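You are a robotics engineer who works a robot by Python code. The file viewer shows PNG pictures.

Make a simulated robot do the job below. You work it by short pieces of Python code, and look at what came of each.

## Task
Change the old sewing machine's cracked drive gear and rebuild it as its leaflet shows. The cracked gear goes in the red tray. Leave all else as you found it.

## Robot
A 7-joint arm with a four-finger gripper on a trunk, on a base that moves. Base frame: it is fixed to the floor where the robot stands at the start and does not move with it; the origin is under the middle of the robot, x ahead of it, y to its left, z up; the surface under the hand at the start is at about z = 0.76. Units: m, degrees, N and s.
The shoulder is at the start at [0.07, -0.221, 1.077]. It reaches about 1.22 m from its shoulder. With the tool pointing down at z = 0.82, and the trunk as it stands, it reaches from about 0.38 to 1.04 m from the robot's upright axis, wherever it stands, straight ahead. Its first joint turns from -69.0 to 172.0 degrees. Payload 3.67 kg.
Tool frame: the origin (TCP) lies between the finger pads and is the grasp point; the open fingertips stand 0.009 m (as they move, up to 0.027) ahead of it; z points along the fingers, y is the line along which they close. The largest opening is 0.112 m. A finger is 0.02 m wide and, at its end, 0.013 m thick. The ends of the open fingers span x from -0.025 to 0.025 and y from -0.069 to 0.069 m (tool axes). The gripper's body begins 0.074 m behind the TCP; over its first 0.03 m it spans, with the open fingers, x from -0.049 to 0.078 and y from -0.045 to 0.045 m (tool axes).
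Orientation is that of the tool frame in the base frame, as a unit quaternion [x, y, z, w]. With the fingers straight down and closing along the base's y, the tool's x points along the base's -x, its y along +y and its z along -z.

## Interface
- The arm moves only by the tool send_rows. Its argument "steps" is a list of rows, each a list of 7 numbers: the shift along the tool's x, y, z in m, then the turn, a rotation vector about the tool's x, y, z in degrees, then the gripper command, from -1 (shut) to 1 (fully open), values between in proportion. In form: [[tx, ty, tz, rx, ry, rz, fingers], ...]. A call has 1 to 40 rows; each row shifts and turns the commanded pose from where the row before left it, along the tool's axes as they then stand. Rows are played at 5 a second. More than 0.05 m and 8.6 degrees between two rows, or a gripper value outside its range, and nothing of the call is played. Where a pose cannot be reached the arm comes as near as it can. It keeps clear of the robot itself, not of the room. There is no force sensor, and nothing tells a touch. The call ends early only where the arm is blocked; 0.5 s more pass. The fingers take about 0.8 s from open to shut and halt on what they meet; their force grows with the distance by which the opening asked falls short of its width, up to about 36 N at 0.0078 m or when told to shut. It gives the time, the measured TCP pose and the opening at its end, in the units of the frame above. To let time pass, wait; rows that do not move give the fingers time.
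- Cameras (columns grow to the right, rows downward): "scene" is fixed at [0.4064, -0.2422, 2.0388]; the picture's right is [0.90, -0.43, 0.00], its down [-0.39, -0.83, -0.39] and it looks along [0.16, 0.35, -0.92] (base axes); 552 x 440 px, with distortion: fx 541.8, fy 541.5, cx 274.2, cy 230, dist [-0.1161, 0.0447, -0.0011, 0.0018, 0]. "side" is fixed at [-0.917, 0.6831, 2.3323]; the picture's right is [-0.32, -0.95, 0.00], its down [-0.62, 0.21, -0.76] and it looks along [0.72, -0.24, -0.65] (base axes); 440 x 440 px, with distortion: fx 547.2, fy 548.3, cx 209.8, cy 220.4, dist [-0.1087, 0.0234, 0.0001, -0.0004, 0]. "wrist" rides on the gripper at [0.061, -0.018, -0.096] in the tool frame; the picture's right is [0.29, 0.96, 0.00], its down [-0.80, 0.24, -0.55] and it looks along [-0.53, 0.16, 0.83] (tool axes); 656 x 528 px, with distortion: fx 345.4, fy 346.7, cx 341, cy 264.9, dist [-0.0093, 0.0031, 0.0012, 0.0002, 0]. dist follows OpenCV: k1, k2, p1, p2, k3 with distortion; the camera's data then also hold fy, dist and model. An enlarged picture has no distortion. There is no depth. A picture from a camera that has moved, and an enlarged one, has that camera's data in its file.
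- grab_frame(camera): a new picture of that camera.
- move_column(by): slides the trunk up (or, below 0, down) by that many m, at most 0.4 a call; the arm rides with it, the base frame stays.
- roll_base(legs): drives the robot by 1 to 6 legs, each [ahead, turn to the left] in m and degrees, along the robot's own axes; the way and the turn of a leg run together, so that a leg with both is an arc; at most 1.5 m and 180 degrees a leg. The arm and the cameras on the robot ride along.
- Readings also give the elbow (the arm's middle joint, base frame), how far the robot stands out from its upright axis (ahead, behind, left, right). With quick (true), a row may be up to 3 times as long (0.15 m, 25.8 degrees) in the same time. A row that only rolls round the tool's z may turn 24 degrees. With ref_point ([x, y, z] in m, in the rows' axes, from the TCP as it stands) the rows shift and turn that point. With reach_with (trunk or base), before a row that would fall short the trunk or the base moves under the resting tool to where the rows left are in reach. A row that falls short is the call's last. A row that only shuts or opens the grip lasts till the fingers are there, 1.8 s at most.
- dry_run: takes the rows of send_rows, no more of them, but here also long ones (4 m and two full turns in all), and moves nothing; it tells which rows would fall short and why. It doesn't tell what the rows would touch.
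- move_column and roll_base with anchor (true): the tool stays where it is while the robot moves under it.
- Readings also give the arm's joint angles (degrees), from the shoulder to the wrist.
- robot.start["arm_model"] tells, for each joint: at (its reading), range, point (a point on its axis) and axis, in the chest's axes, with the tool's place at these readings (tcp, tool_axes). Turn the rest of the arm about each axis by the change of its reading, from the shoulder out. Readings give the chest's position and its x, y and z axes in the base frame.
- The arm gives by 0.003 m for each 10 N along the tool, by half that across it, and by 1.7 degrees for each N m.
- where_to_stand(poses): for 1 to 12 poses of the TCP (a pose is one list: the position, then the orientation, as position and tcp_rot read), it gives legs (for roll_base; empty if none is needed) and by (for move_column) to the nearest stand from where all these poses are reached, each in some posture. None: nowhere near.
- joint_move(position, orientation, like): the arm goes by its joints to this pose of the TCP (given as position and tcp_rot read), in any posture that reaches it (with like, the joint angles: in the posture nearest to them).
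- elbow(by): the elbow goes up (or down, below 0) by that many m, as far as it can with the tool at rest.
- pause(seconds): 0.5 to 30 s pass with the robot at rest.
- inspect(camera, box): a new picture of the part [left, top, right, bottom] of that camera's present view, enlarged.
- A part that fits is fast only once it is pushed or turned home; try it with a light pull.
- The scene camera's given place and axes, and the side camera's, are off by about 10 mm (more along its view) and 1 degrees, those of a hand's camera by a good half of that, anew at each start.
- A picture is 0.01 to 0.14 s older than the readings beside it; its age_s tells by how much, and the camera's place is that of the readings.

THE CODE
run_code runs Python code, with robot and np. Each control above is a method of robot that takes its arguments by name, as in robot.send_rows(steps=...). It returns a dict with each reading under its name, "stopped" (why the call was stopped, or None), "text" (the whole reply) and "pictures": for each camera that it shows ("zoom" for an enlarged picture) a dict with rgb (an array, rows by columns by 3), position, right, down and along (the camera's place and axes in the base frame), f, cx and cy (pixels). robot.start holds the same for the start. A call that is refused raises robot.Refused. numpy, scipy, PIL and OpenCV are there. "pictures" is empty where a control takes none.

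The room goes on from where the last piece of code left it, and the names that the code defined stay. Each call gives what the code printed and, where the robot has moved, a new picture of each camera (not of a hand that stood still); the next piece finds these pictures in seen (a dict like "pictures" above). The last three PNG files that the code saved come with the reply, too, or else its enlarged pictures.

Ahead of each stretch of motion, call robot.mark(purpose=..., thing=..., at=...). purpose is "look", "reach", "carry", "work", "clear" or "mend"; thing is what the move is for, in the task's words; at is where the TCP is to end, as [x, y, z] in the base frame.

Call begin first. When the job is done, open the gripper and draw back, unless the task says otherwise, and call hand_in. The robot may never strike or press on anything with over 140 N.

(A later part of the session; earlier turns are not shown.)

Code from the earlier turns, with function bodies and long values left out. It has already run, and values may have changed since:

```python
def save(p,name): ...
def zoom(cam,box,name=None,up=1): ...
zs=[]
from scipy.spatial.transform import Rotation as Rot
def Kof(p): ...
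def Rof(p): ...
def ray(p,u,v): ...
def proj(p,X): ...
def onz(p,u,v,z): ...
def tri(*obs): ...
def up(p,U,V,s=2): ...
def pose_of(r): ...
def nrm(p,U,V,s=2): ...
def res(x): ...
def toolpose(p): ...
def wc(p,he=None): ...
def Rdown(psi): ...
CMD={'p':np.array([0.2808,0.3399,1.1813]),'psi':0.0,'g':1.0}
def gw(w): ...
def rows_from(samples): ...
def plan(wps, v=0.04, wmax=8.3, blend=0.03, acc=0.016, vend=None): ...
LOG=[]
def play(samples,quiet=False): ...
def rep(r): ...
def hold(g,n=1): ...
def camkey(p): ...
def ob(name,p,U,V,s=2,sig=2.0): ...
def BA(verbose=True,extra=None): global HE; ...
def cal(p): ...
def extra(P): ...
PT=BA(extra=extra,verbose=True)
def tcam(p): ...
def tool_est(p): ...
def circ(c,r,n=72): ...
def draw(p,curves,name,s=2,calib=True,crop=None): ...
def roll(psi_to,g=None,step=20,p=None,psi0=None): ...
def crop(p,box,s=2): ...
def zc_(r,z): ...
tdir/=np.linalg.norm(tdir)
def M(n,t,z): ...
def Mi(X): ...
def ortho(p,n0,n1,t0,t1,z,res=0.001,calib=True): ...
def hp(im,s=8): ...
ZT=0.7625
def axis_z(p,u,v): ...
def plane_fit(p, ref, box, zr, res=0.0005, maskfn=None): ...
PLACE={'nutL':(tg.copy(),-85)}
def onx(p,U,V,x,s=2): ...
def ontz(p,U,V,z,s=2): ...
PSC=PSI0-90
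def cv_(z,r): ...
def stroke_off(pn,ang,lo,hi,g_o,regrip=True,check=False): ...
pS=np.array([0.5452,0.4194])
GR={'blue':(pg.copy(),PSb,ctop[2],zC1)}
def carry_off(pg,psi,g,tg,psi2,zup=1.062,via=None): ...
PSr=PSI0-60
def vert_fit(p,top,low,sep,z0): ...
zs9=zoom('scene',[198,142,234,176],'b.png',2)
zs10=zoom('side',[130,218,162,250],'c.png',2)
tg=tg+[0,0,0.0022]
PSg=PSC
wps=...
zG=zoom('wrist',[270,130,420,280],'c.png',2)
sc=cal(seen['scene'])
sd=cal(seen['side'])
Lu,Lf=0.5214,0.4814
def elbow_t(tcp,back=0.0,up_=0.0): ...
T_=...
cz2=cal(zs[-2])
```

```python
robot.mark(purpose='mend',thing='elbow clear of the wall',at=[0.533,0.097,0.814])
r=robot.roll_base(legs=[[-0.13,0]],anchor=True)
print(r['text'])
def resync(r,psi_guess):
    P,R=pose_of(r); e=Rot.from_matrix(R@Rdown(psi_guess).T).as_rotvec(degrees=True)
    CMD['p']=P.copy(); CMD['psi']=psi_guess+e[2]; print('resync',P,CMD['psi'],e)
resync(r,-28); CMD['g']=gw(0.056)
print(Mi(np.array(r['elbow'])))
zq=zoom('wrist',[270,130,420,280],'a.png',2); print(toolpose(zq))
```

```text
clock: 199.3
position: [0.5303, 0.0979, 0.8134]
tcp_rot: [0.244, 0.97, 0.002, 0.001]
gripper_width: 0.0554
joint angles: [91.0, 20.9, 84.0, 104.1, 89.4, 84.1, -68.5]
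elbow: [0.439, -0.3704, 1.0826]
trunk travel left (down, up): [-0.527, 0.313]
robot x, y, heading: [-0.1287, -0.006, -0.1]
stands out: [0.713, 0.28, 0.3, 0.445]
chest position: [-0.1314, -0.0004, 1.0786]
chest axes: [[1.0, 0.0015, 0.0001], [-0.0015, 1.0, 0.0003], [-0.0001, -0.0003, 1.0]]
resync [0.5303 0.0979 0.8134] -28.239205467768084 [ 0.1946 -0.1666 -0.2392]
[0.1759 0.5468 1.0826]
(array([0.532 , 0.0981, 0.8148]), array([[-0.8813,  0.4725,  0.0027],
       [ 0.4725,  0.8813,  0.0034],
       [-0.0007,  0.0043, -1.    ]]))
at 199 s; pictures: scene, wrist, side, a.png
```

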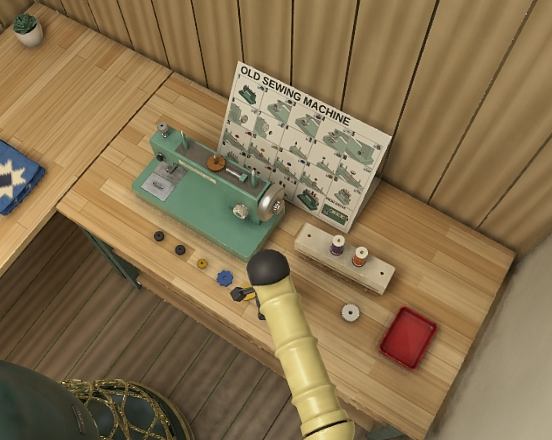

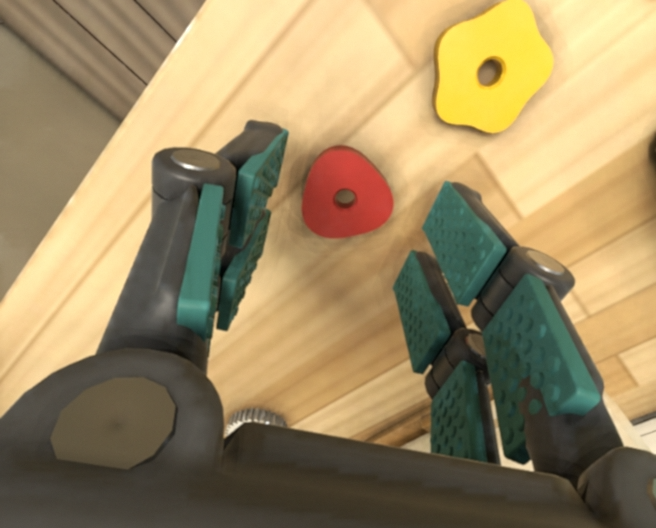

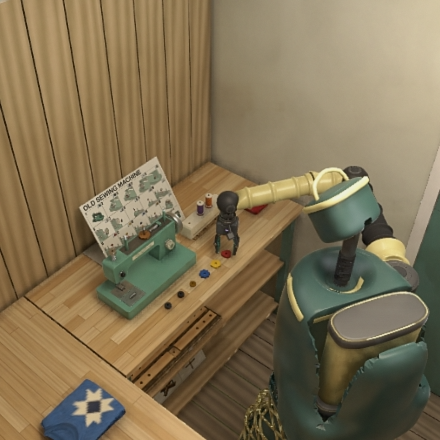

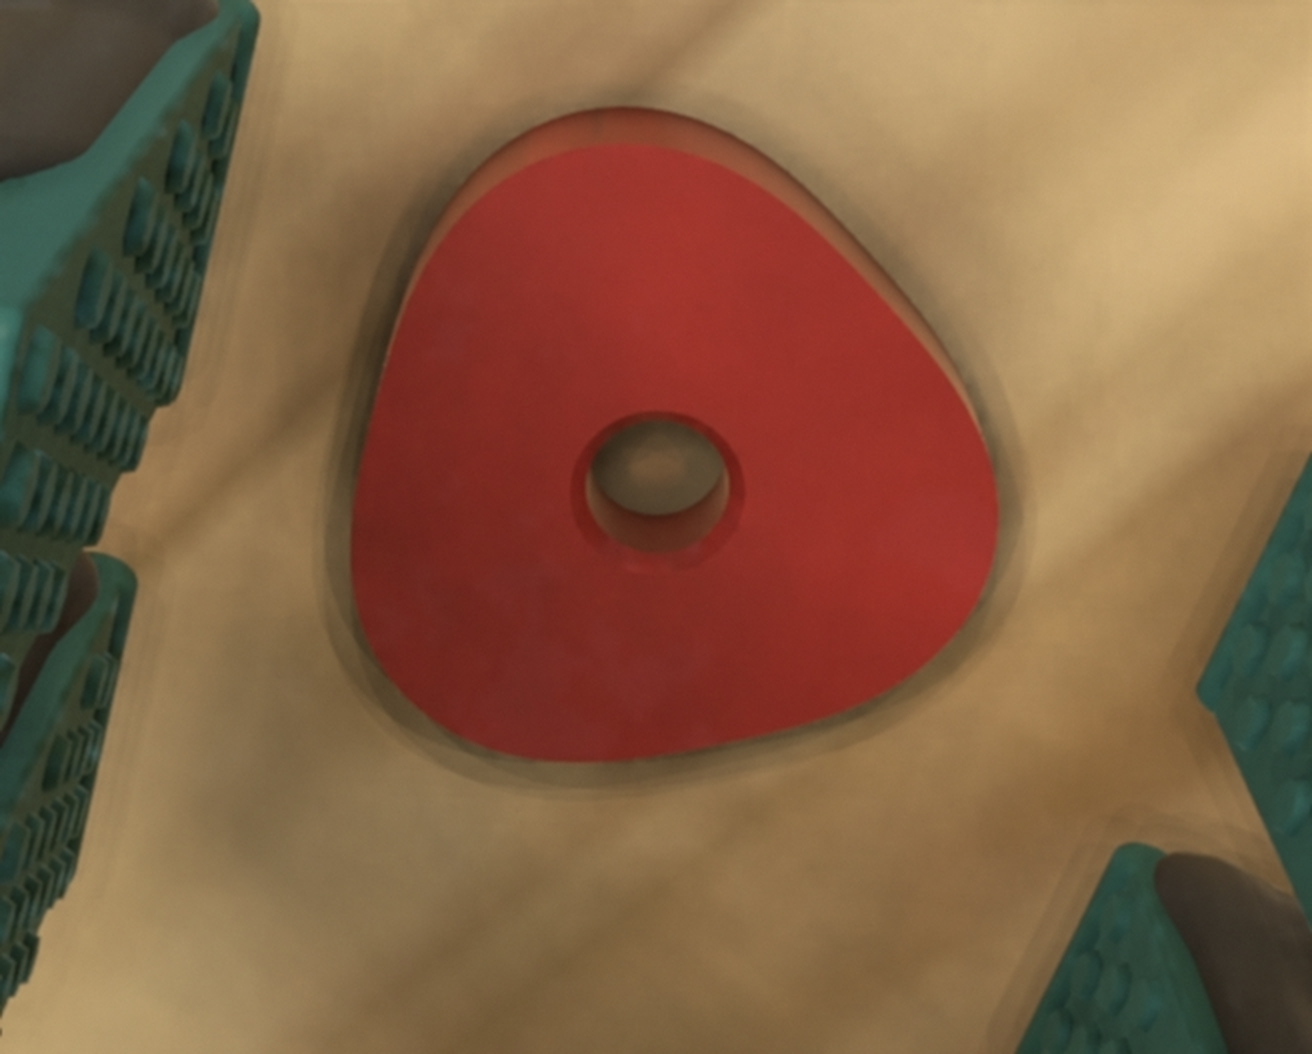

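```python
CMD['p']=np.array([0.5312,0.098,0.8141]); CMD['psi']=-28.22
def rep(r):
    P,R=pose_of(r); e=Rot.from_matrix(R@Rdown(CMD['psi']).T).as_rotvec(degrees=True)
    print('t',r['clock'],'pos',P,'err mm',np.round((P-CMD['p'])*1000,1),'psi',round(CMD['psi'],1),'roterr',np.round(e,2),'w',r['gripper_width'],'q',r['joint angles'],'elbow t',round(Mi(np.array(r['elbow']))[1],3))
class Blocked(Exception): pass
_play=play
def play(samples,quiet=False):
    r=_play(samples,quiet)
    if r['stopped']: raise Blocked(r['stopped'])
    return r
robot.mark(purpose='reach',thing='cracked gear',at=[0.5452,0.4194,0.981])
c0=CMD['p']
wps=[(c0[0],c0[1],0.86,-29,gw(0.057)),(*M(0.55,0.03,1.07),PSg+8,gw(0.058)),(*pS,1.07,PSg,gw(0.058)),(*pS,0.999,PSg,gw(0.058))]
sm=plan(wps,blend=[0.03,0.07,0.02],vend=0.01)
print(robot.dry_run(steps=rows_from(sm))['text'])
r=play(sm)
zG=zoom('wrist',[270,130,420,280],'c.png',2); print(toolpose(zG)[0])
```

```text
every row is in reach
t 203.1 pos [0.5451 0.4179 1.0007] err mm [-0.1 -1.5  1.7] psi -58.0 roterr [ 0.15 -0.21  0.19] w 0.0576 q [103.4, -15.6, 89.9, 63.0, 103.1, 92.3, -43.2] elbow t 0.26
[0.5458 0.4181 1.002 ]
at 203 s; pictures: scene, wrist, side, c.png
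```

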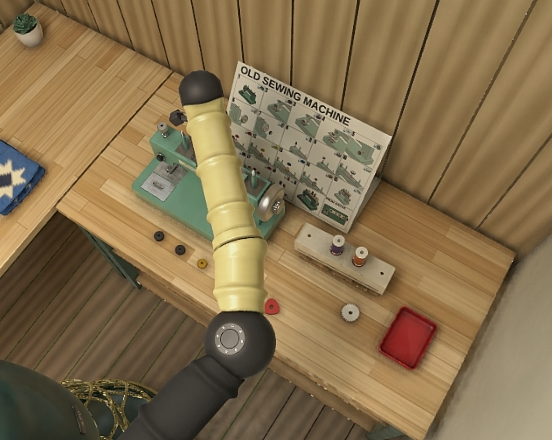

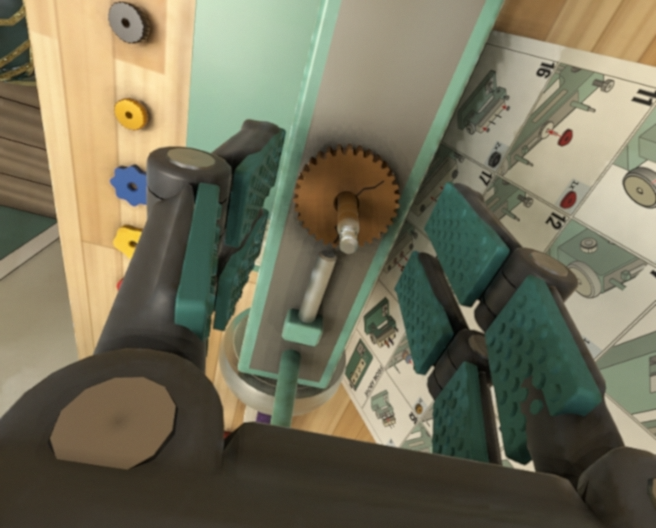

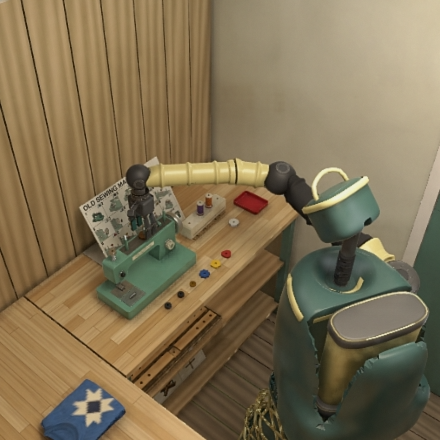

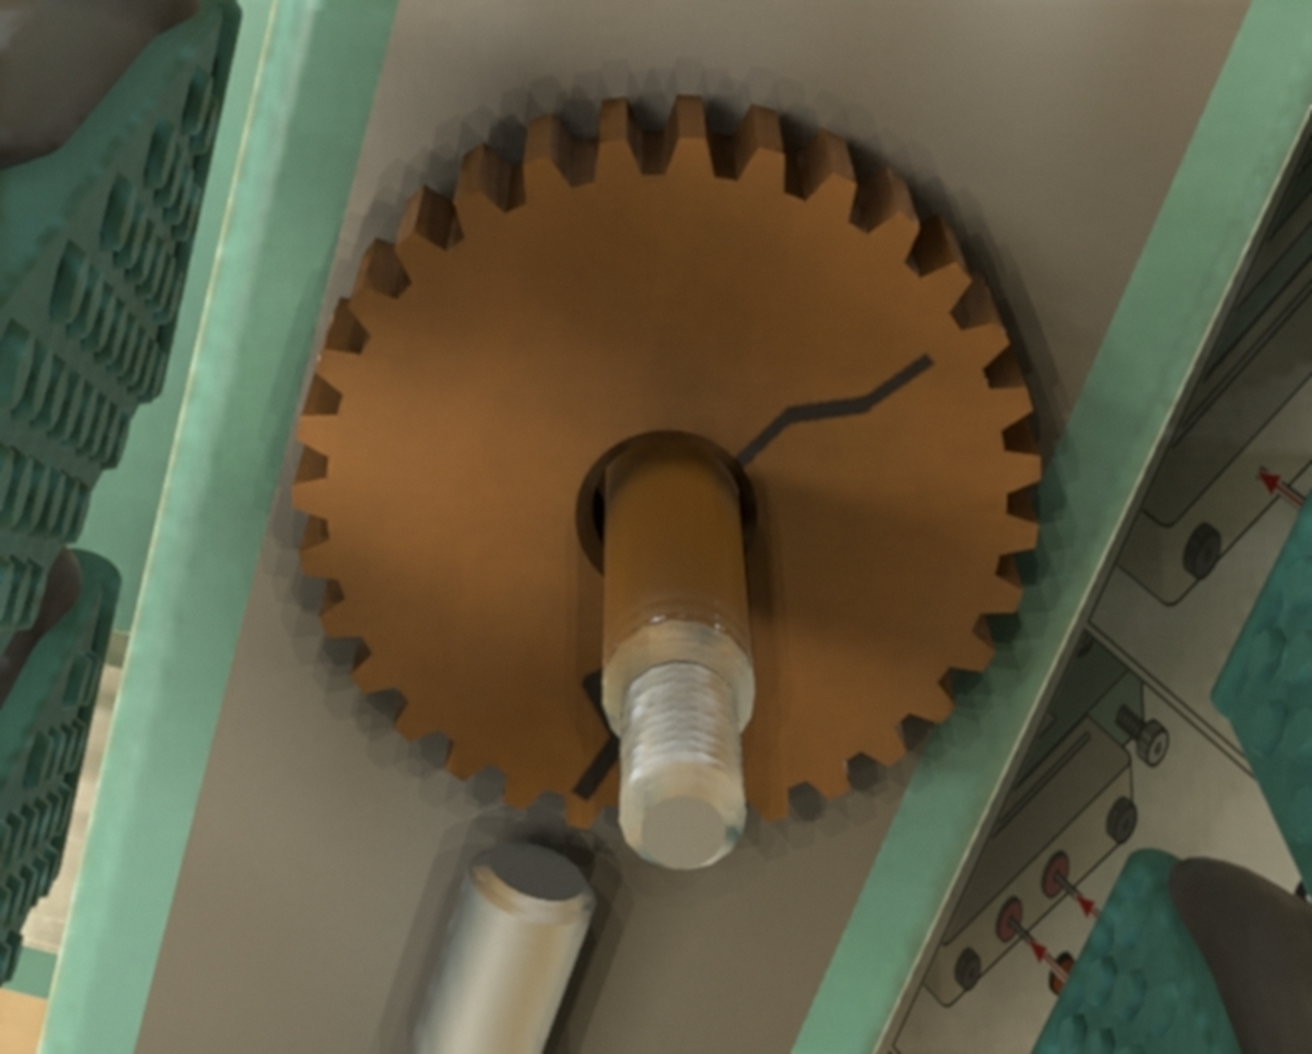

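```python
o_=ontz(zG,667,513,0.040); print(o_,ontz(zG,683,832,0.040-0.0351),np.linalg.norm(ontz(zG,293,498,.04)-ontz(zG,1040,535,.04)))
o_=(o_+ontz(zG,683,832,0.040-0.0351))/2
pg=np.r_[(CMD['p']+Rdown(PSg)@o_)[:2],0.999-0.040+0.0197]; print(pg)
sm=list(plan([(*pg,PSg,gw(0.053))],v=0.010,acc=0.007))+[np.r_[pg,PSg,gw(0.03)]]
r=play(sm)
zG1=zoom('wrist',[270,140,420,290],'a.png',2)
zG2=zoom('side',[130,215,170,255],'b.png',2)
zT=zoom('side',[225,180,275,230],'c.png',2)
```

```text
[ 0.0002 -0.0003  0.04  ] [-0.0001  0.0003  0.0049] 0.043724630591176865
[0.5451 0.4194 0.9787]
t 204.6 pos [0.5466 0.4186 0.9793] err mm [ 1.5 -0.8  0.6] psi -58.0 roterr [ 0.04 -0.16  0.19] w 0.0407 q [102.2, -15.5, 88.9, 63.7, 102.4, 91.1, -42.9] elbow t 0.265
at 205 s; pictures: scene, wrist, side, a.png, b.png, c.png
```

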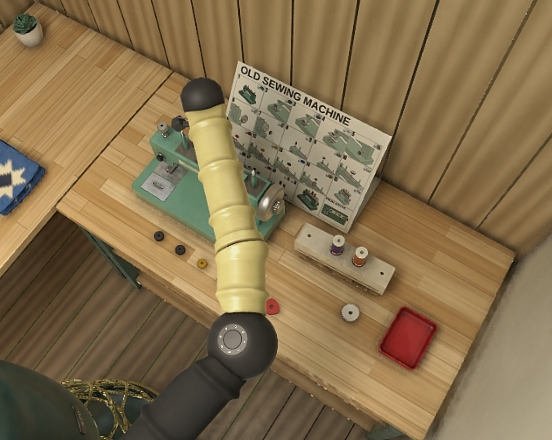

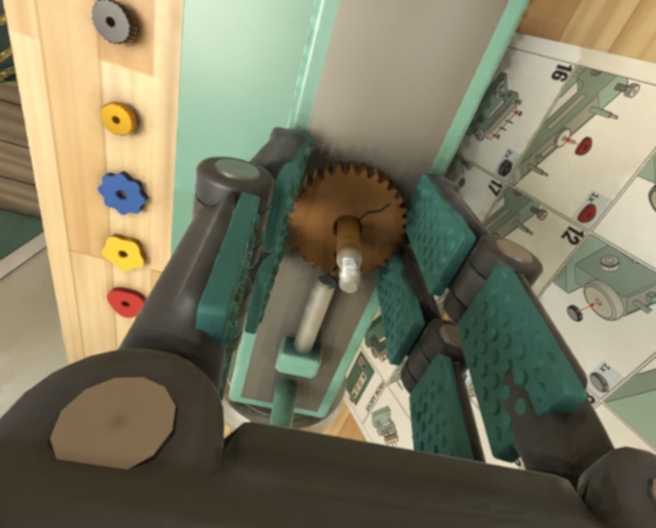

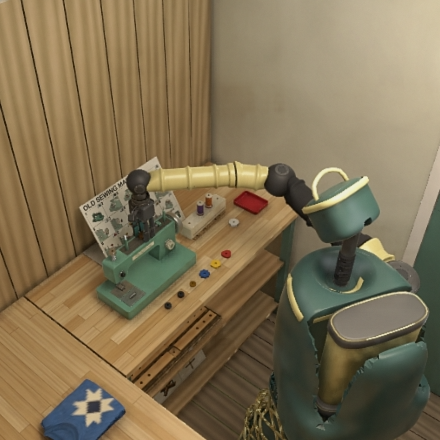

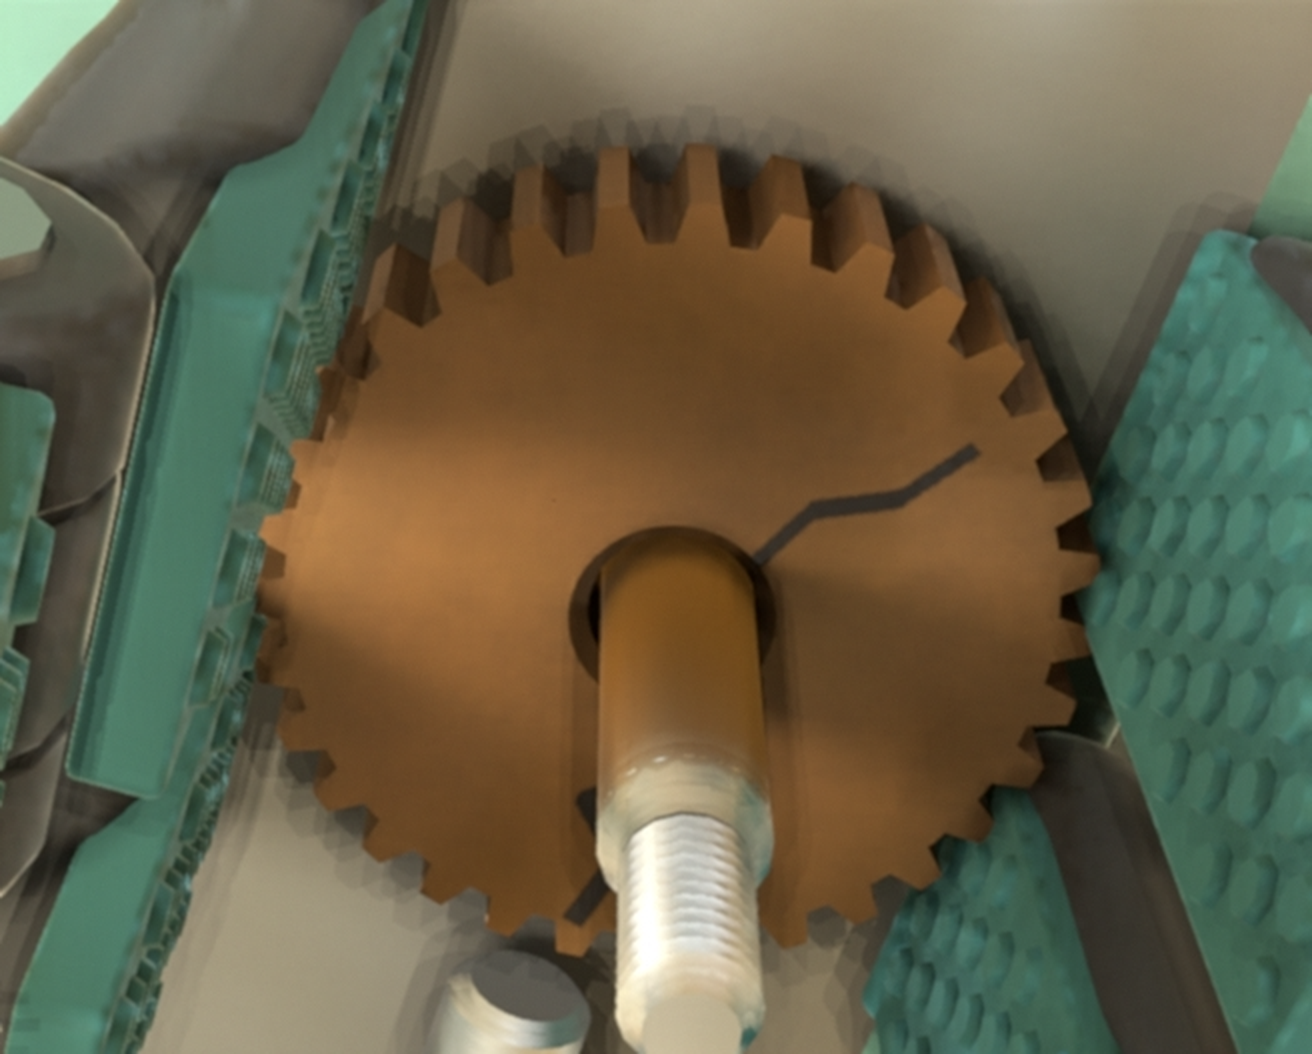

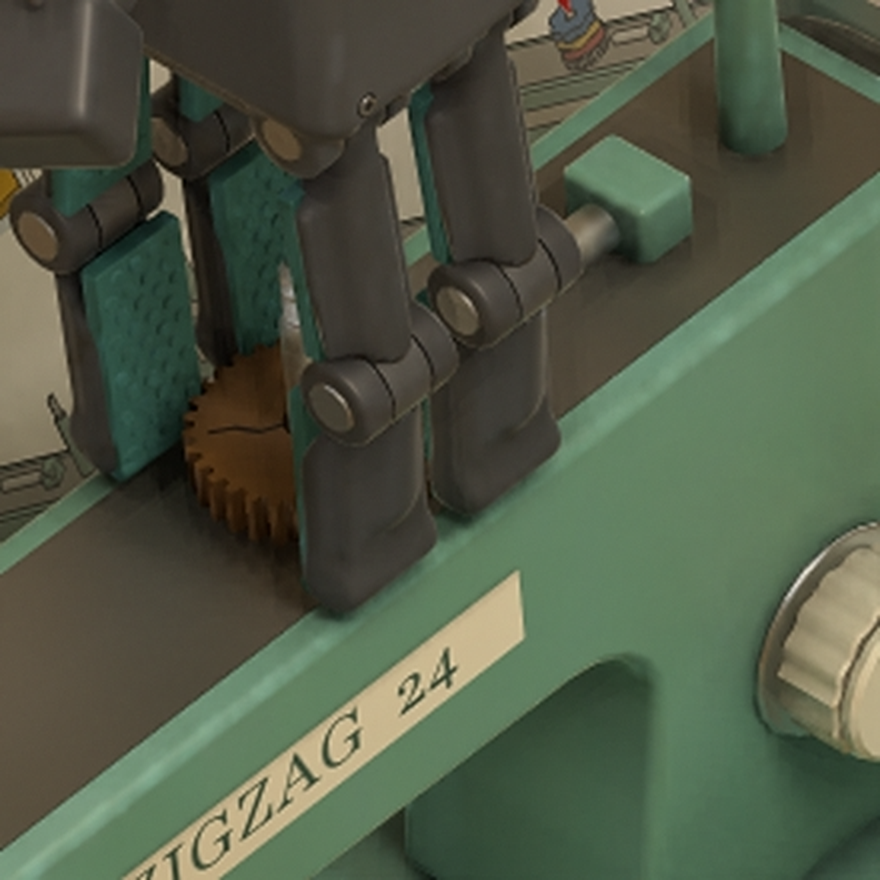

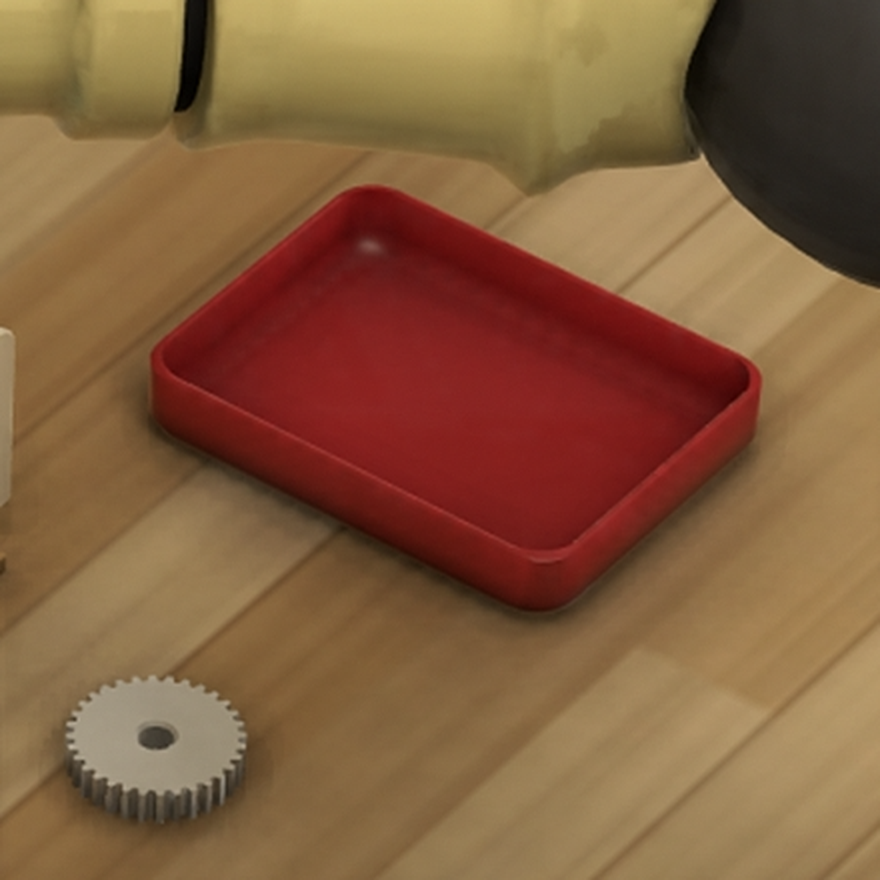

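```python
gtop=axis_z(zG1,336.2,308.7); print(gtop)
GR['gear']=(pg.copy(),PSg,gtop[2],zG1)
tg=M(0.612,0.511,0.7617+0.003+gtop[2]+0.010)
robot.mark(purpose='carry',thing='cracked gear',at=[float(a) for a in tg])
g_=gw(0.03)
sm=plan([(pg[0],pg[1],1.065,PSg,g_),(*M(0.615,0.10,1.065),PSg,g_),(*M(0.612,0.44,0.99),PSg,g_),(tg[0],tg[1],0.86,PSg,g_),(*tg,PSg,g_)],blend=[0.02,0.08,0.08,0.04],acc=0.009,vend=0.007)
print(robot.dry_run(steps=rows_from(sm))['text'])
r=play(sm)
zq=zoom('wrist',[270,140,420,290],'a.png',2); print(toolpose(zq)[0])
zs11=zoom('scene',[198,142,234,176],'b.png',2); zs12=zoom('side',[130,218,162,250],'c.png',2)
```

```text
[-0.     -0.0001  0.0189]
every row is in reach
t 210.1 pos [ 0.7897 -0.1079  0.7927] err mm [-0.1  0.9 -0.9] psi -58.0 roterr [ 0.15 -0.21  0.19] w 0.0407 q [89.8, 26.0, 83.0, 70.3, 92.2, 83.0, -77.9] elbow t 0.574
[ 0.7911 -0.109   0.7917]
at 210 s; pictures: scene, wrist, side, a.png, b.png, c.png
```

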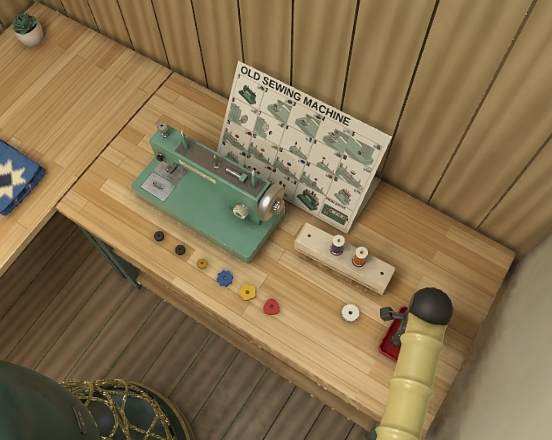

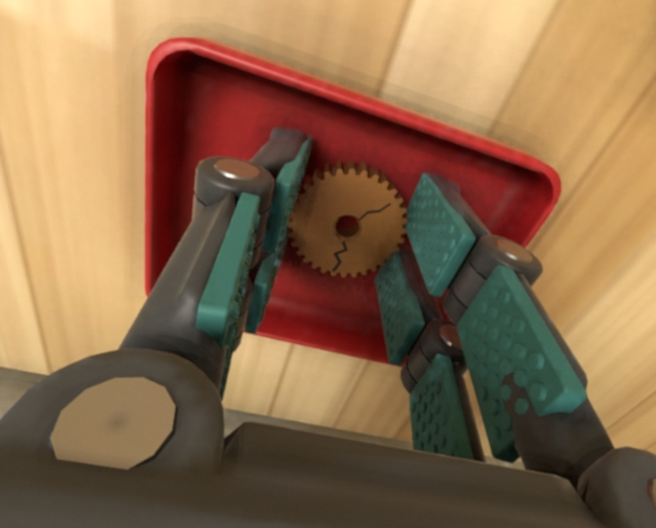

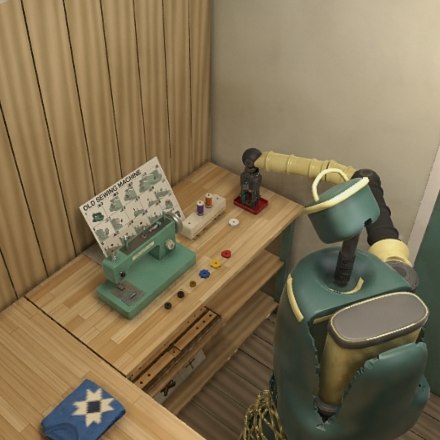

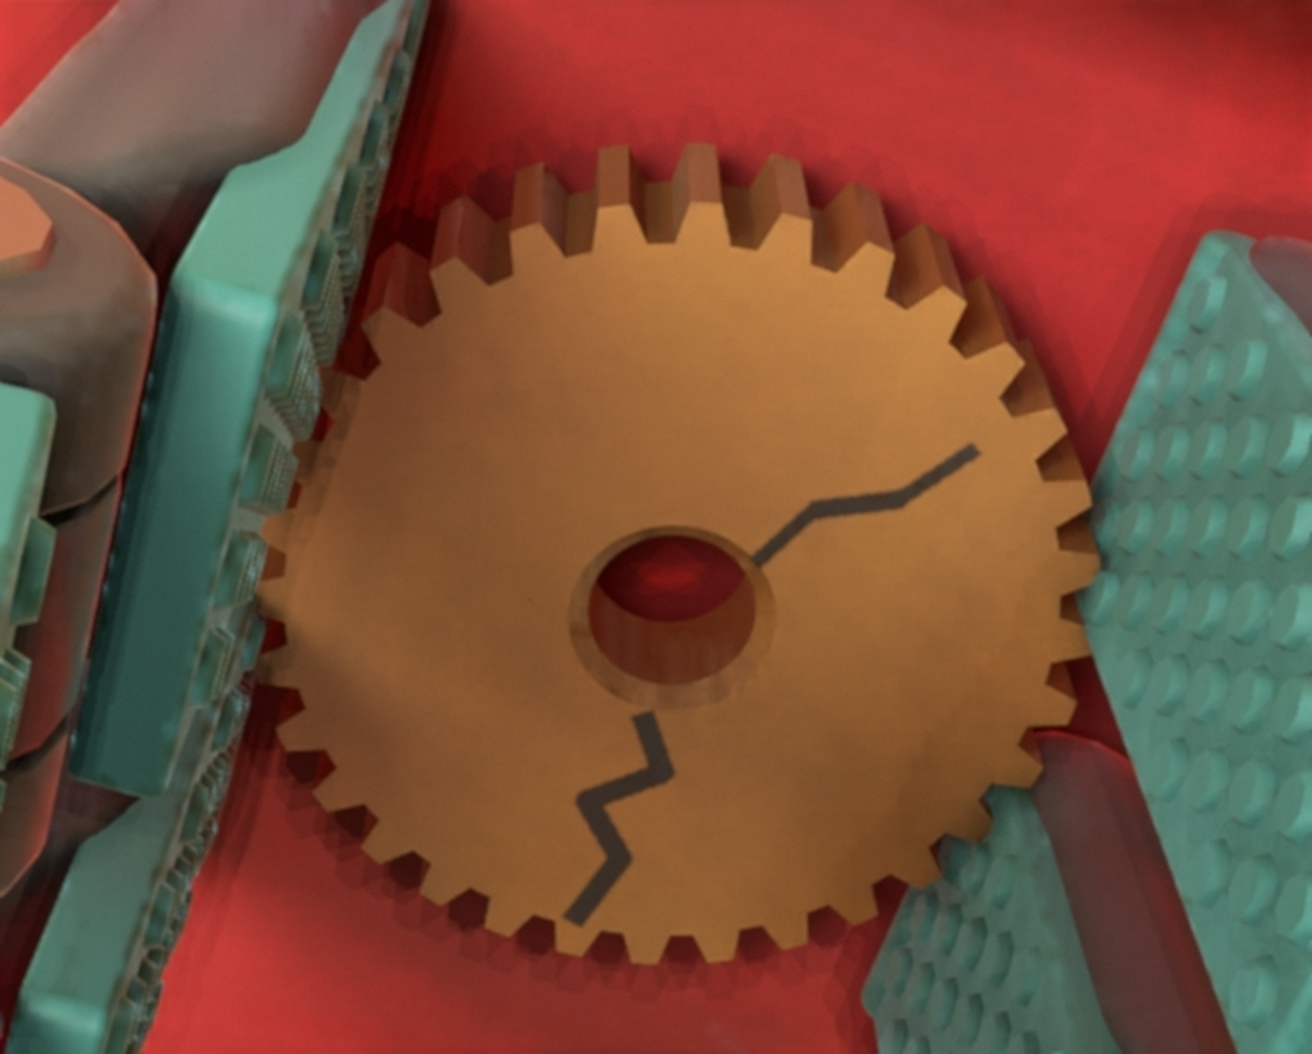

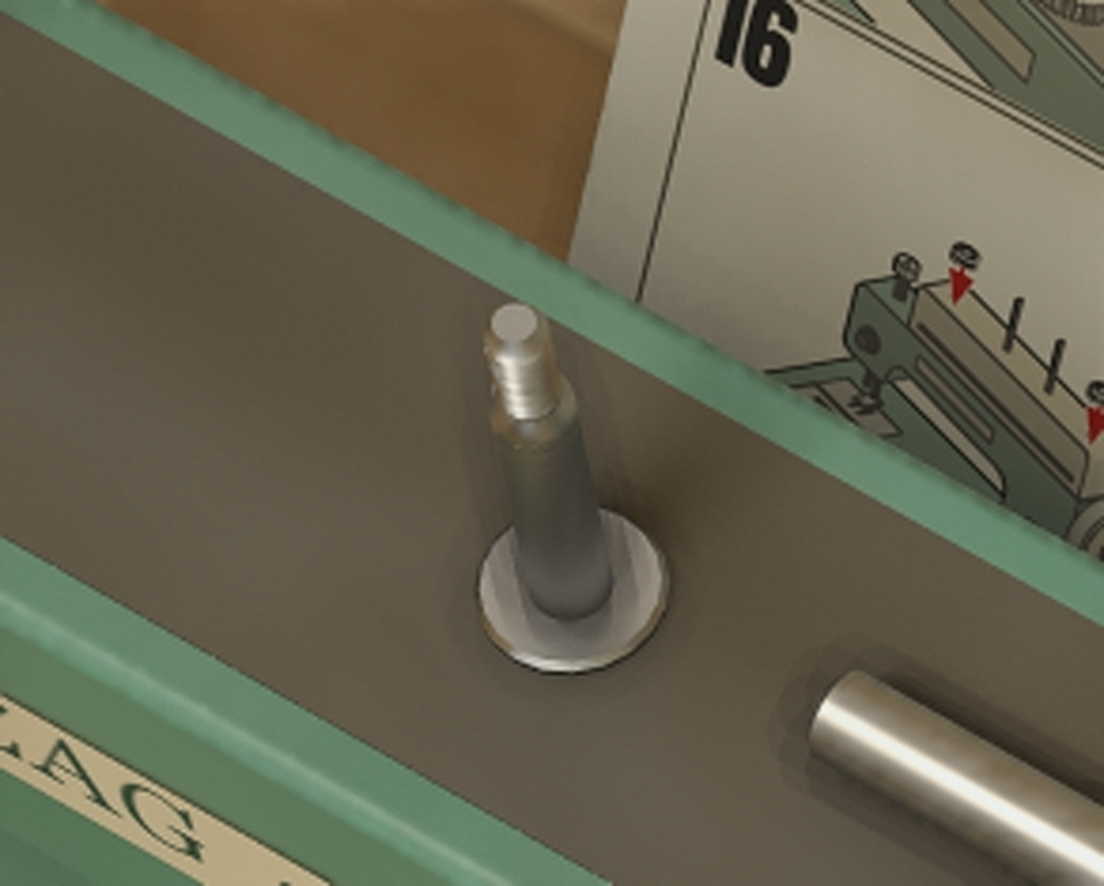

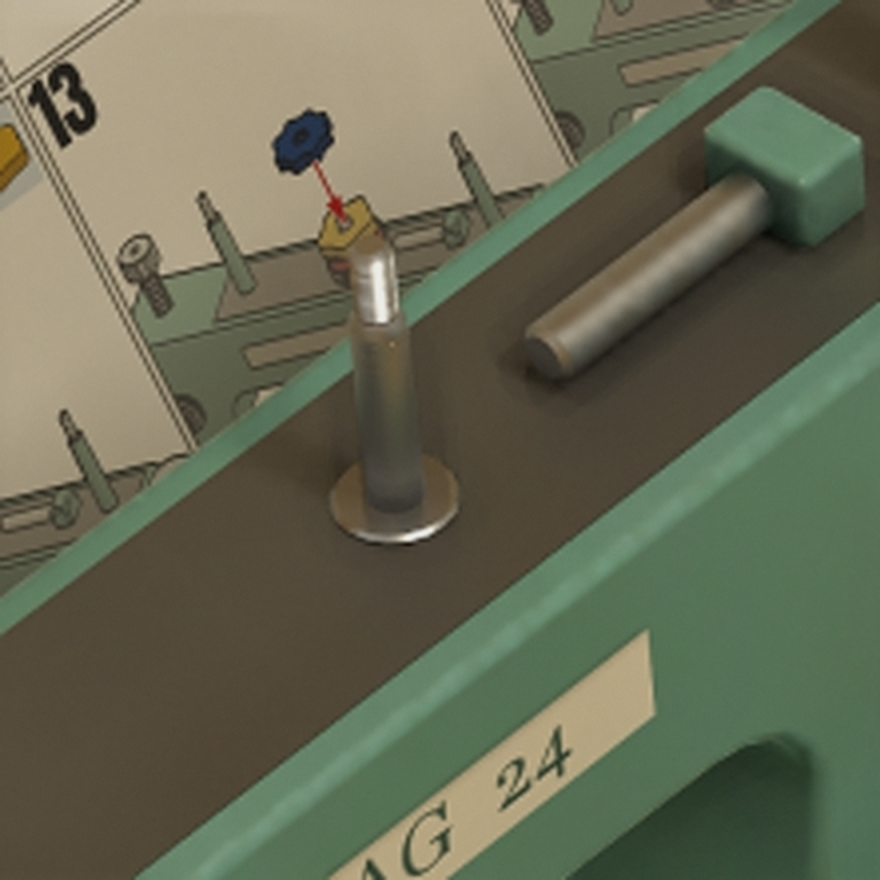

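```python
tg=tg-[0,0,0.0007]
robot.mark(purpose='clear',thing='cracked gear',at=[float(a) for a in tg+[0,0,0.04]])
r=play([np.r_[tg,PSg,g_],np.r_[tg,PSg,gw(0.056)]],quiet=True)
zq=zoom('wrist',[270,140,420,290],'a.png',2)
gN=PT['gearN']; print(gN, tri(up(cal(zs[-2]),194,211),up(cal(zT),158,736)))
robot.mark(purpose='reach',thing='new gear',at=[float(gN[0]),float(gN[1]),0.791])
sm=plan([(tg[0],tg[1],0.845,PSg,gw(0.058)),(gN[0],gN[1],0.845,PSg,gw(0.058)),(gN[0],gN[1],0.812,PSg,gw(0.058))],blend=[0.025,0.025],vend=0.01)
r=play(sm)
zN=zoom('wrist',[270,130,420,280],'c.png',2); print(toolpose(zN)[0])
```

```text
[0.6998 0.0039 0.7722] (array([0.6997, 0.0038, 0.7716]), [0.0002, 0.0002])
t 213.0 pos [0.7007 0.0059 0.8138] err mm [0.9 2.  1.8] psi -58.0 roterr [ 0.15 -0.21  0.19] w 0.0577 q [90.8, 23.3, 83.8, 83.7, 91.3, 83.8, -61.7] elbow t 0.563
[0.7015 0.0046 0.8138]
at 213 s; pictures: scene, wrist, side, a.png, c.png
```

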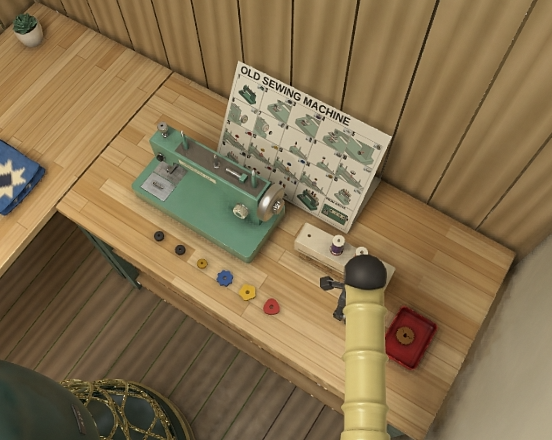

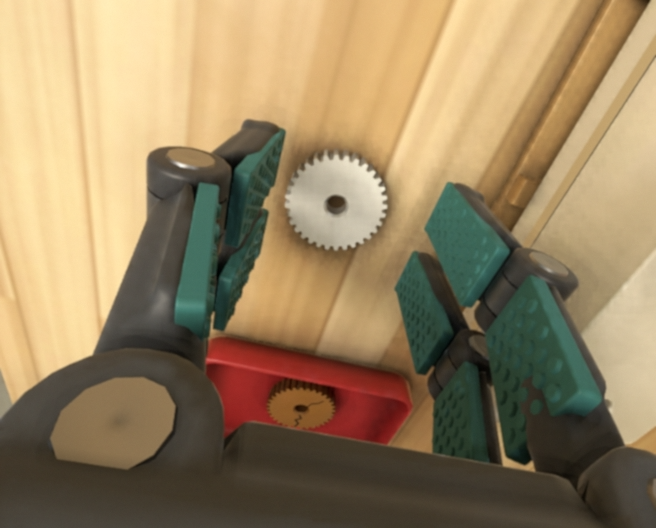

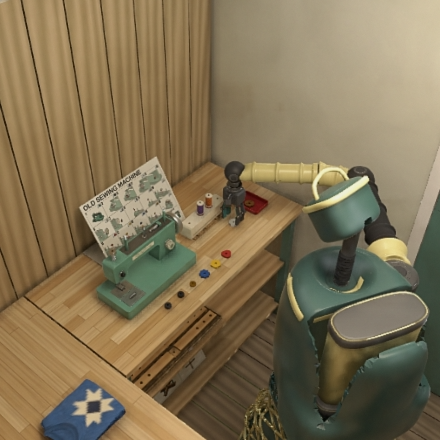

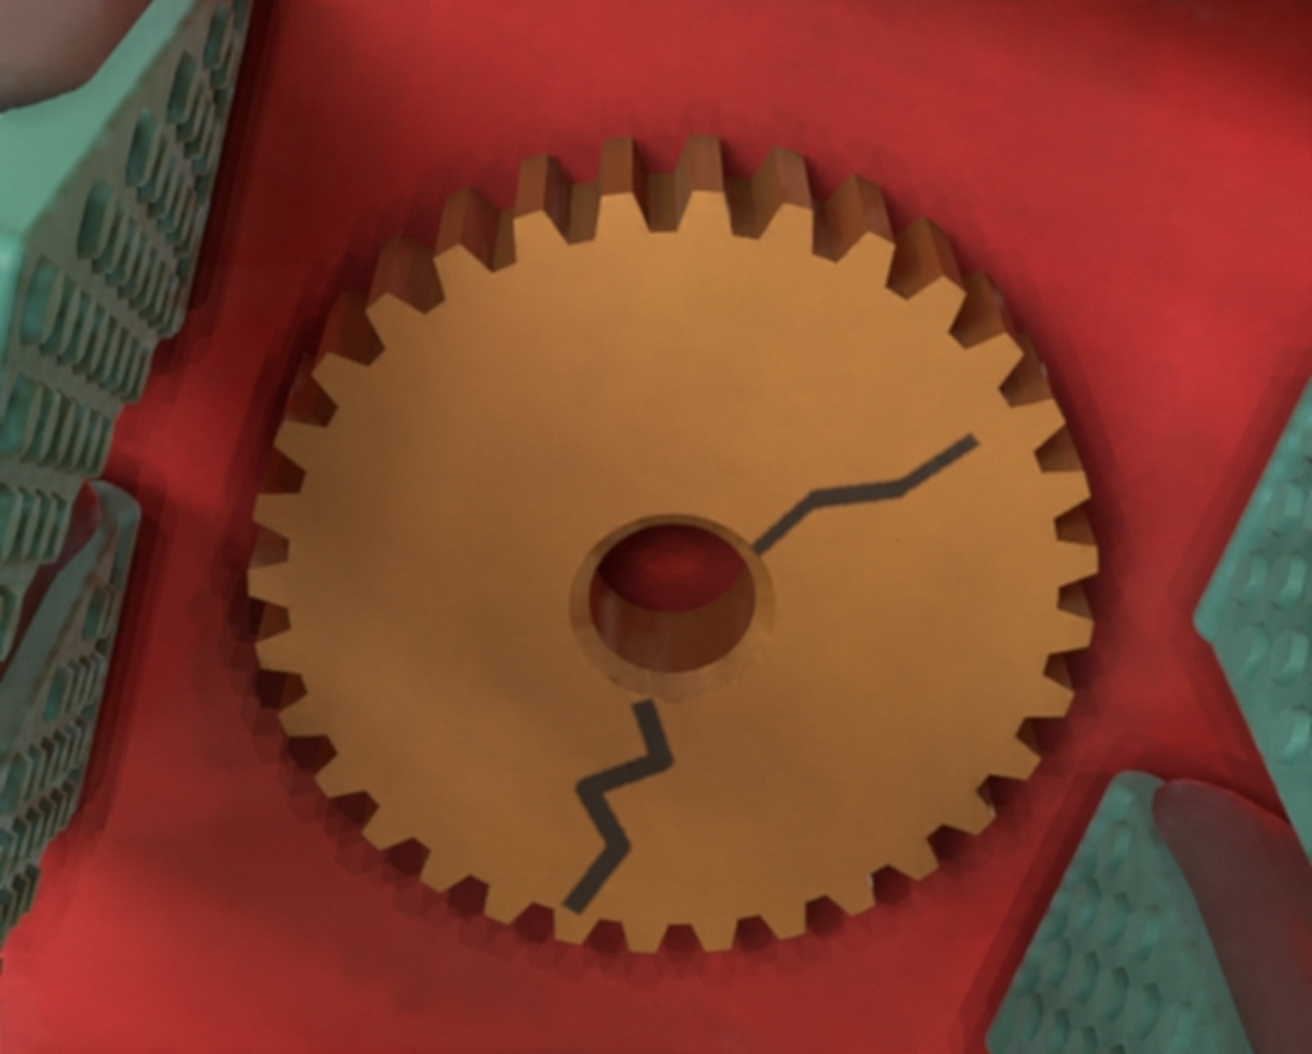

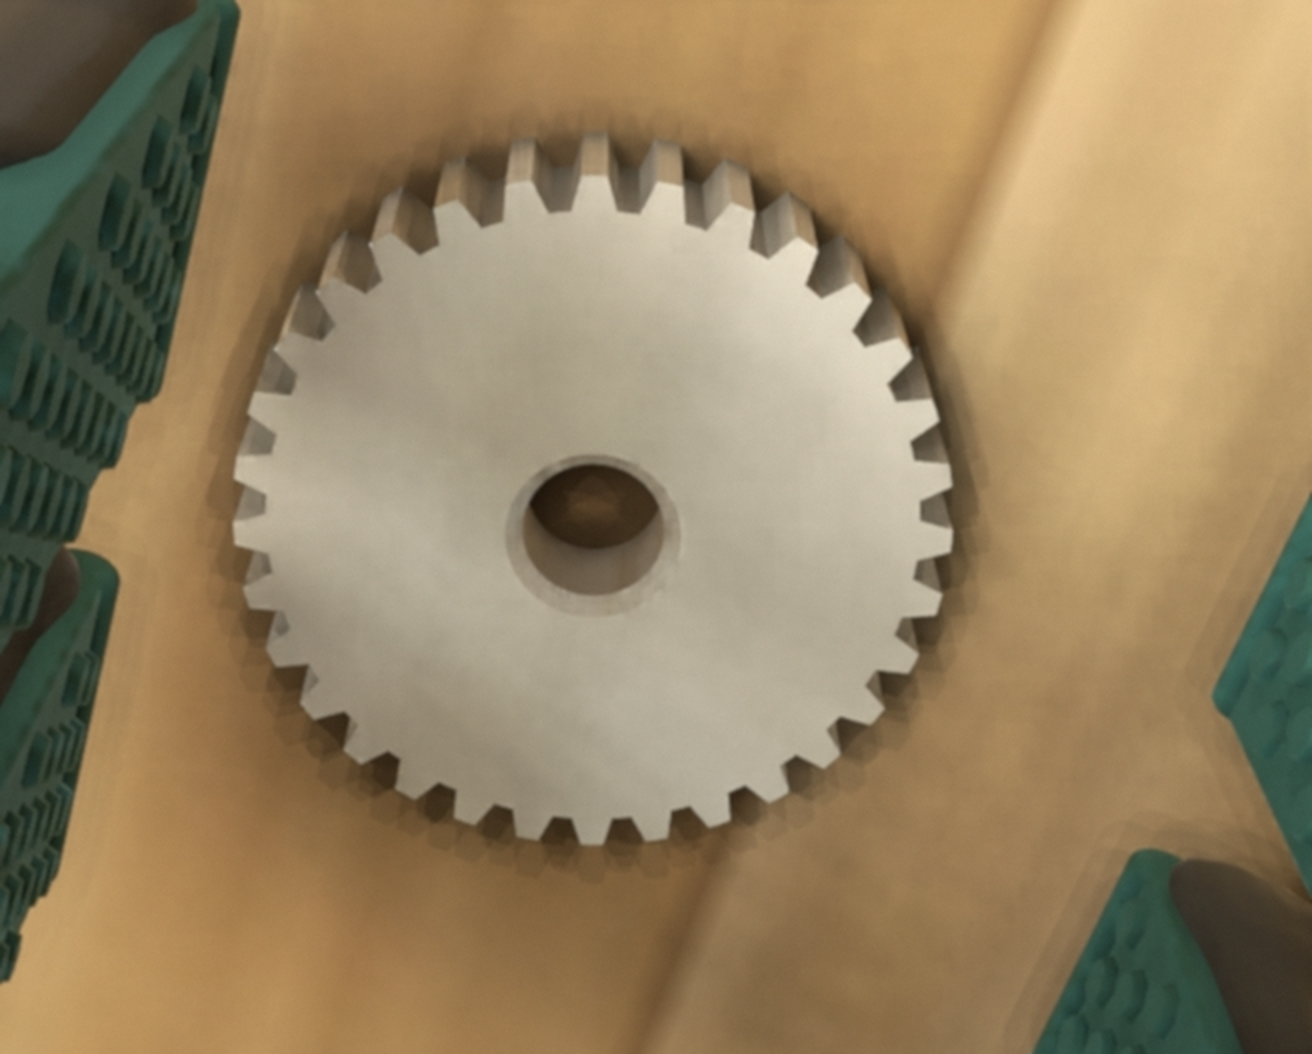

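```python
zz=axis_z(zq,336.2,303.2)[2]; dG=np.linalg.norm(ontz(zq,247,585,zz)-ontz(zq,1098,560,zz)); print(zz,dG)
for z_ in (0.041,0.043,0.045,0.047): print(z_,ontz(zN,594,535,z_),np.linalg.norm(ontz(zN,233,535,z_)-ontz(zN,953,540,z_)), np.linalg.norm(ontz(zN,595,176,z_)-ontz(zN,591,845,z_)))
```

```text
0.02006722803614594 0.0435338317857715
0.041 [-0.0028 -0.0039  0.041 ] 0.042623528779491486 0.04261534623150125
0.043 [-0.0037 -0.0036  0.043 ] 0.043265399705036844 0.04325709393544102
0.045 [-0.0046 -0.0034  0.045 ] 0.04390727063058222 0.043898841639380806
0.047 [-0.0055 -0.0032  0.047 ] 0.04454914155612757 0.044540589343320565
at 213 s; pictures: none, as the robot has not moved
```

```python
o_=ontz(zN,594,535,0.0438)
pg=CMD['p']+Rdown(PSg)@(o_-[0,0,0.0192]); print(pg)
sm=list(plan([(pg[0],pg[1],pg[2]+0.012,PSg,gw(0.056)),(*pg,PSg,gw(0.053))],v=0.010,acc=0.007,blend=0.005))+[np.r_[pg,PSg,gw(0.03)]]
r=play(sm)
zN1=zoom('wrist',[270,140,420,290],'a.png',2)
```

```text
[ 0.6989 -0.0014  0.7874]
t 214.6 pos [ 0.6995 -0.0005  0.7867] err mm [ 0.6  0.9 -0.7] psi -58.0 roterr [ 0.2  -0.11  0.19] w 0.041 q [89.0, 23.7, 83.5, 83.7, 89.9, 82.7, -62.1] elbow t 0.565
at 215 s; pictures: scene, wrist, side, a.png
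```

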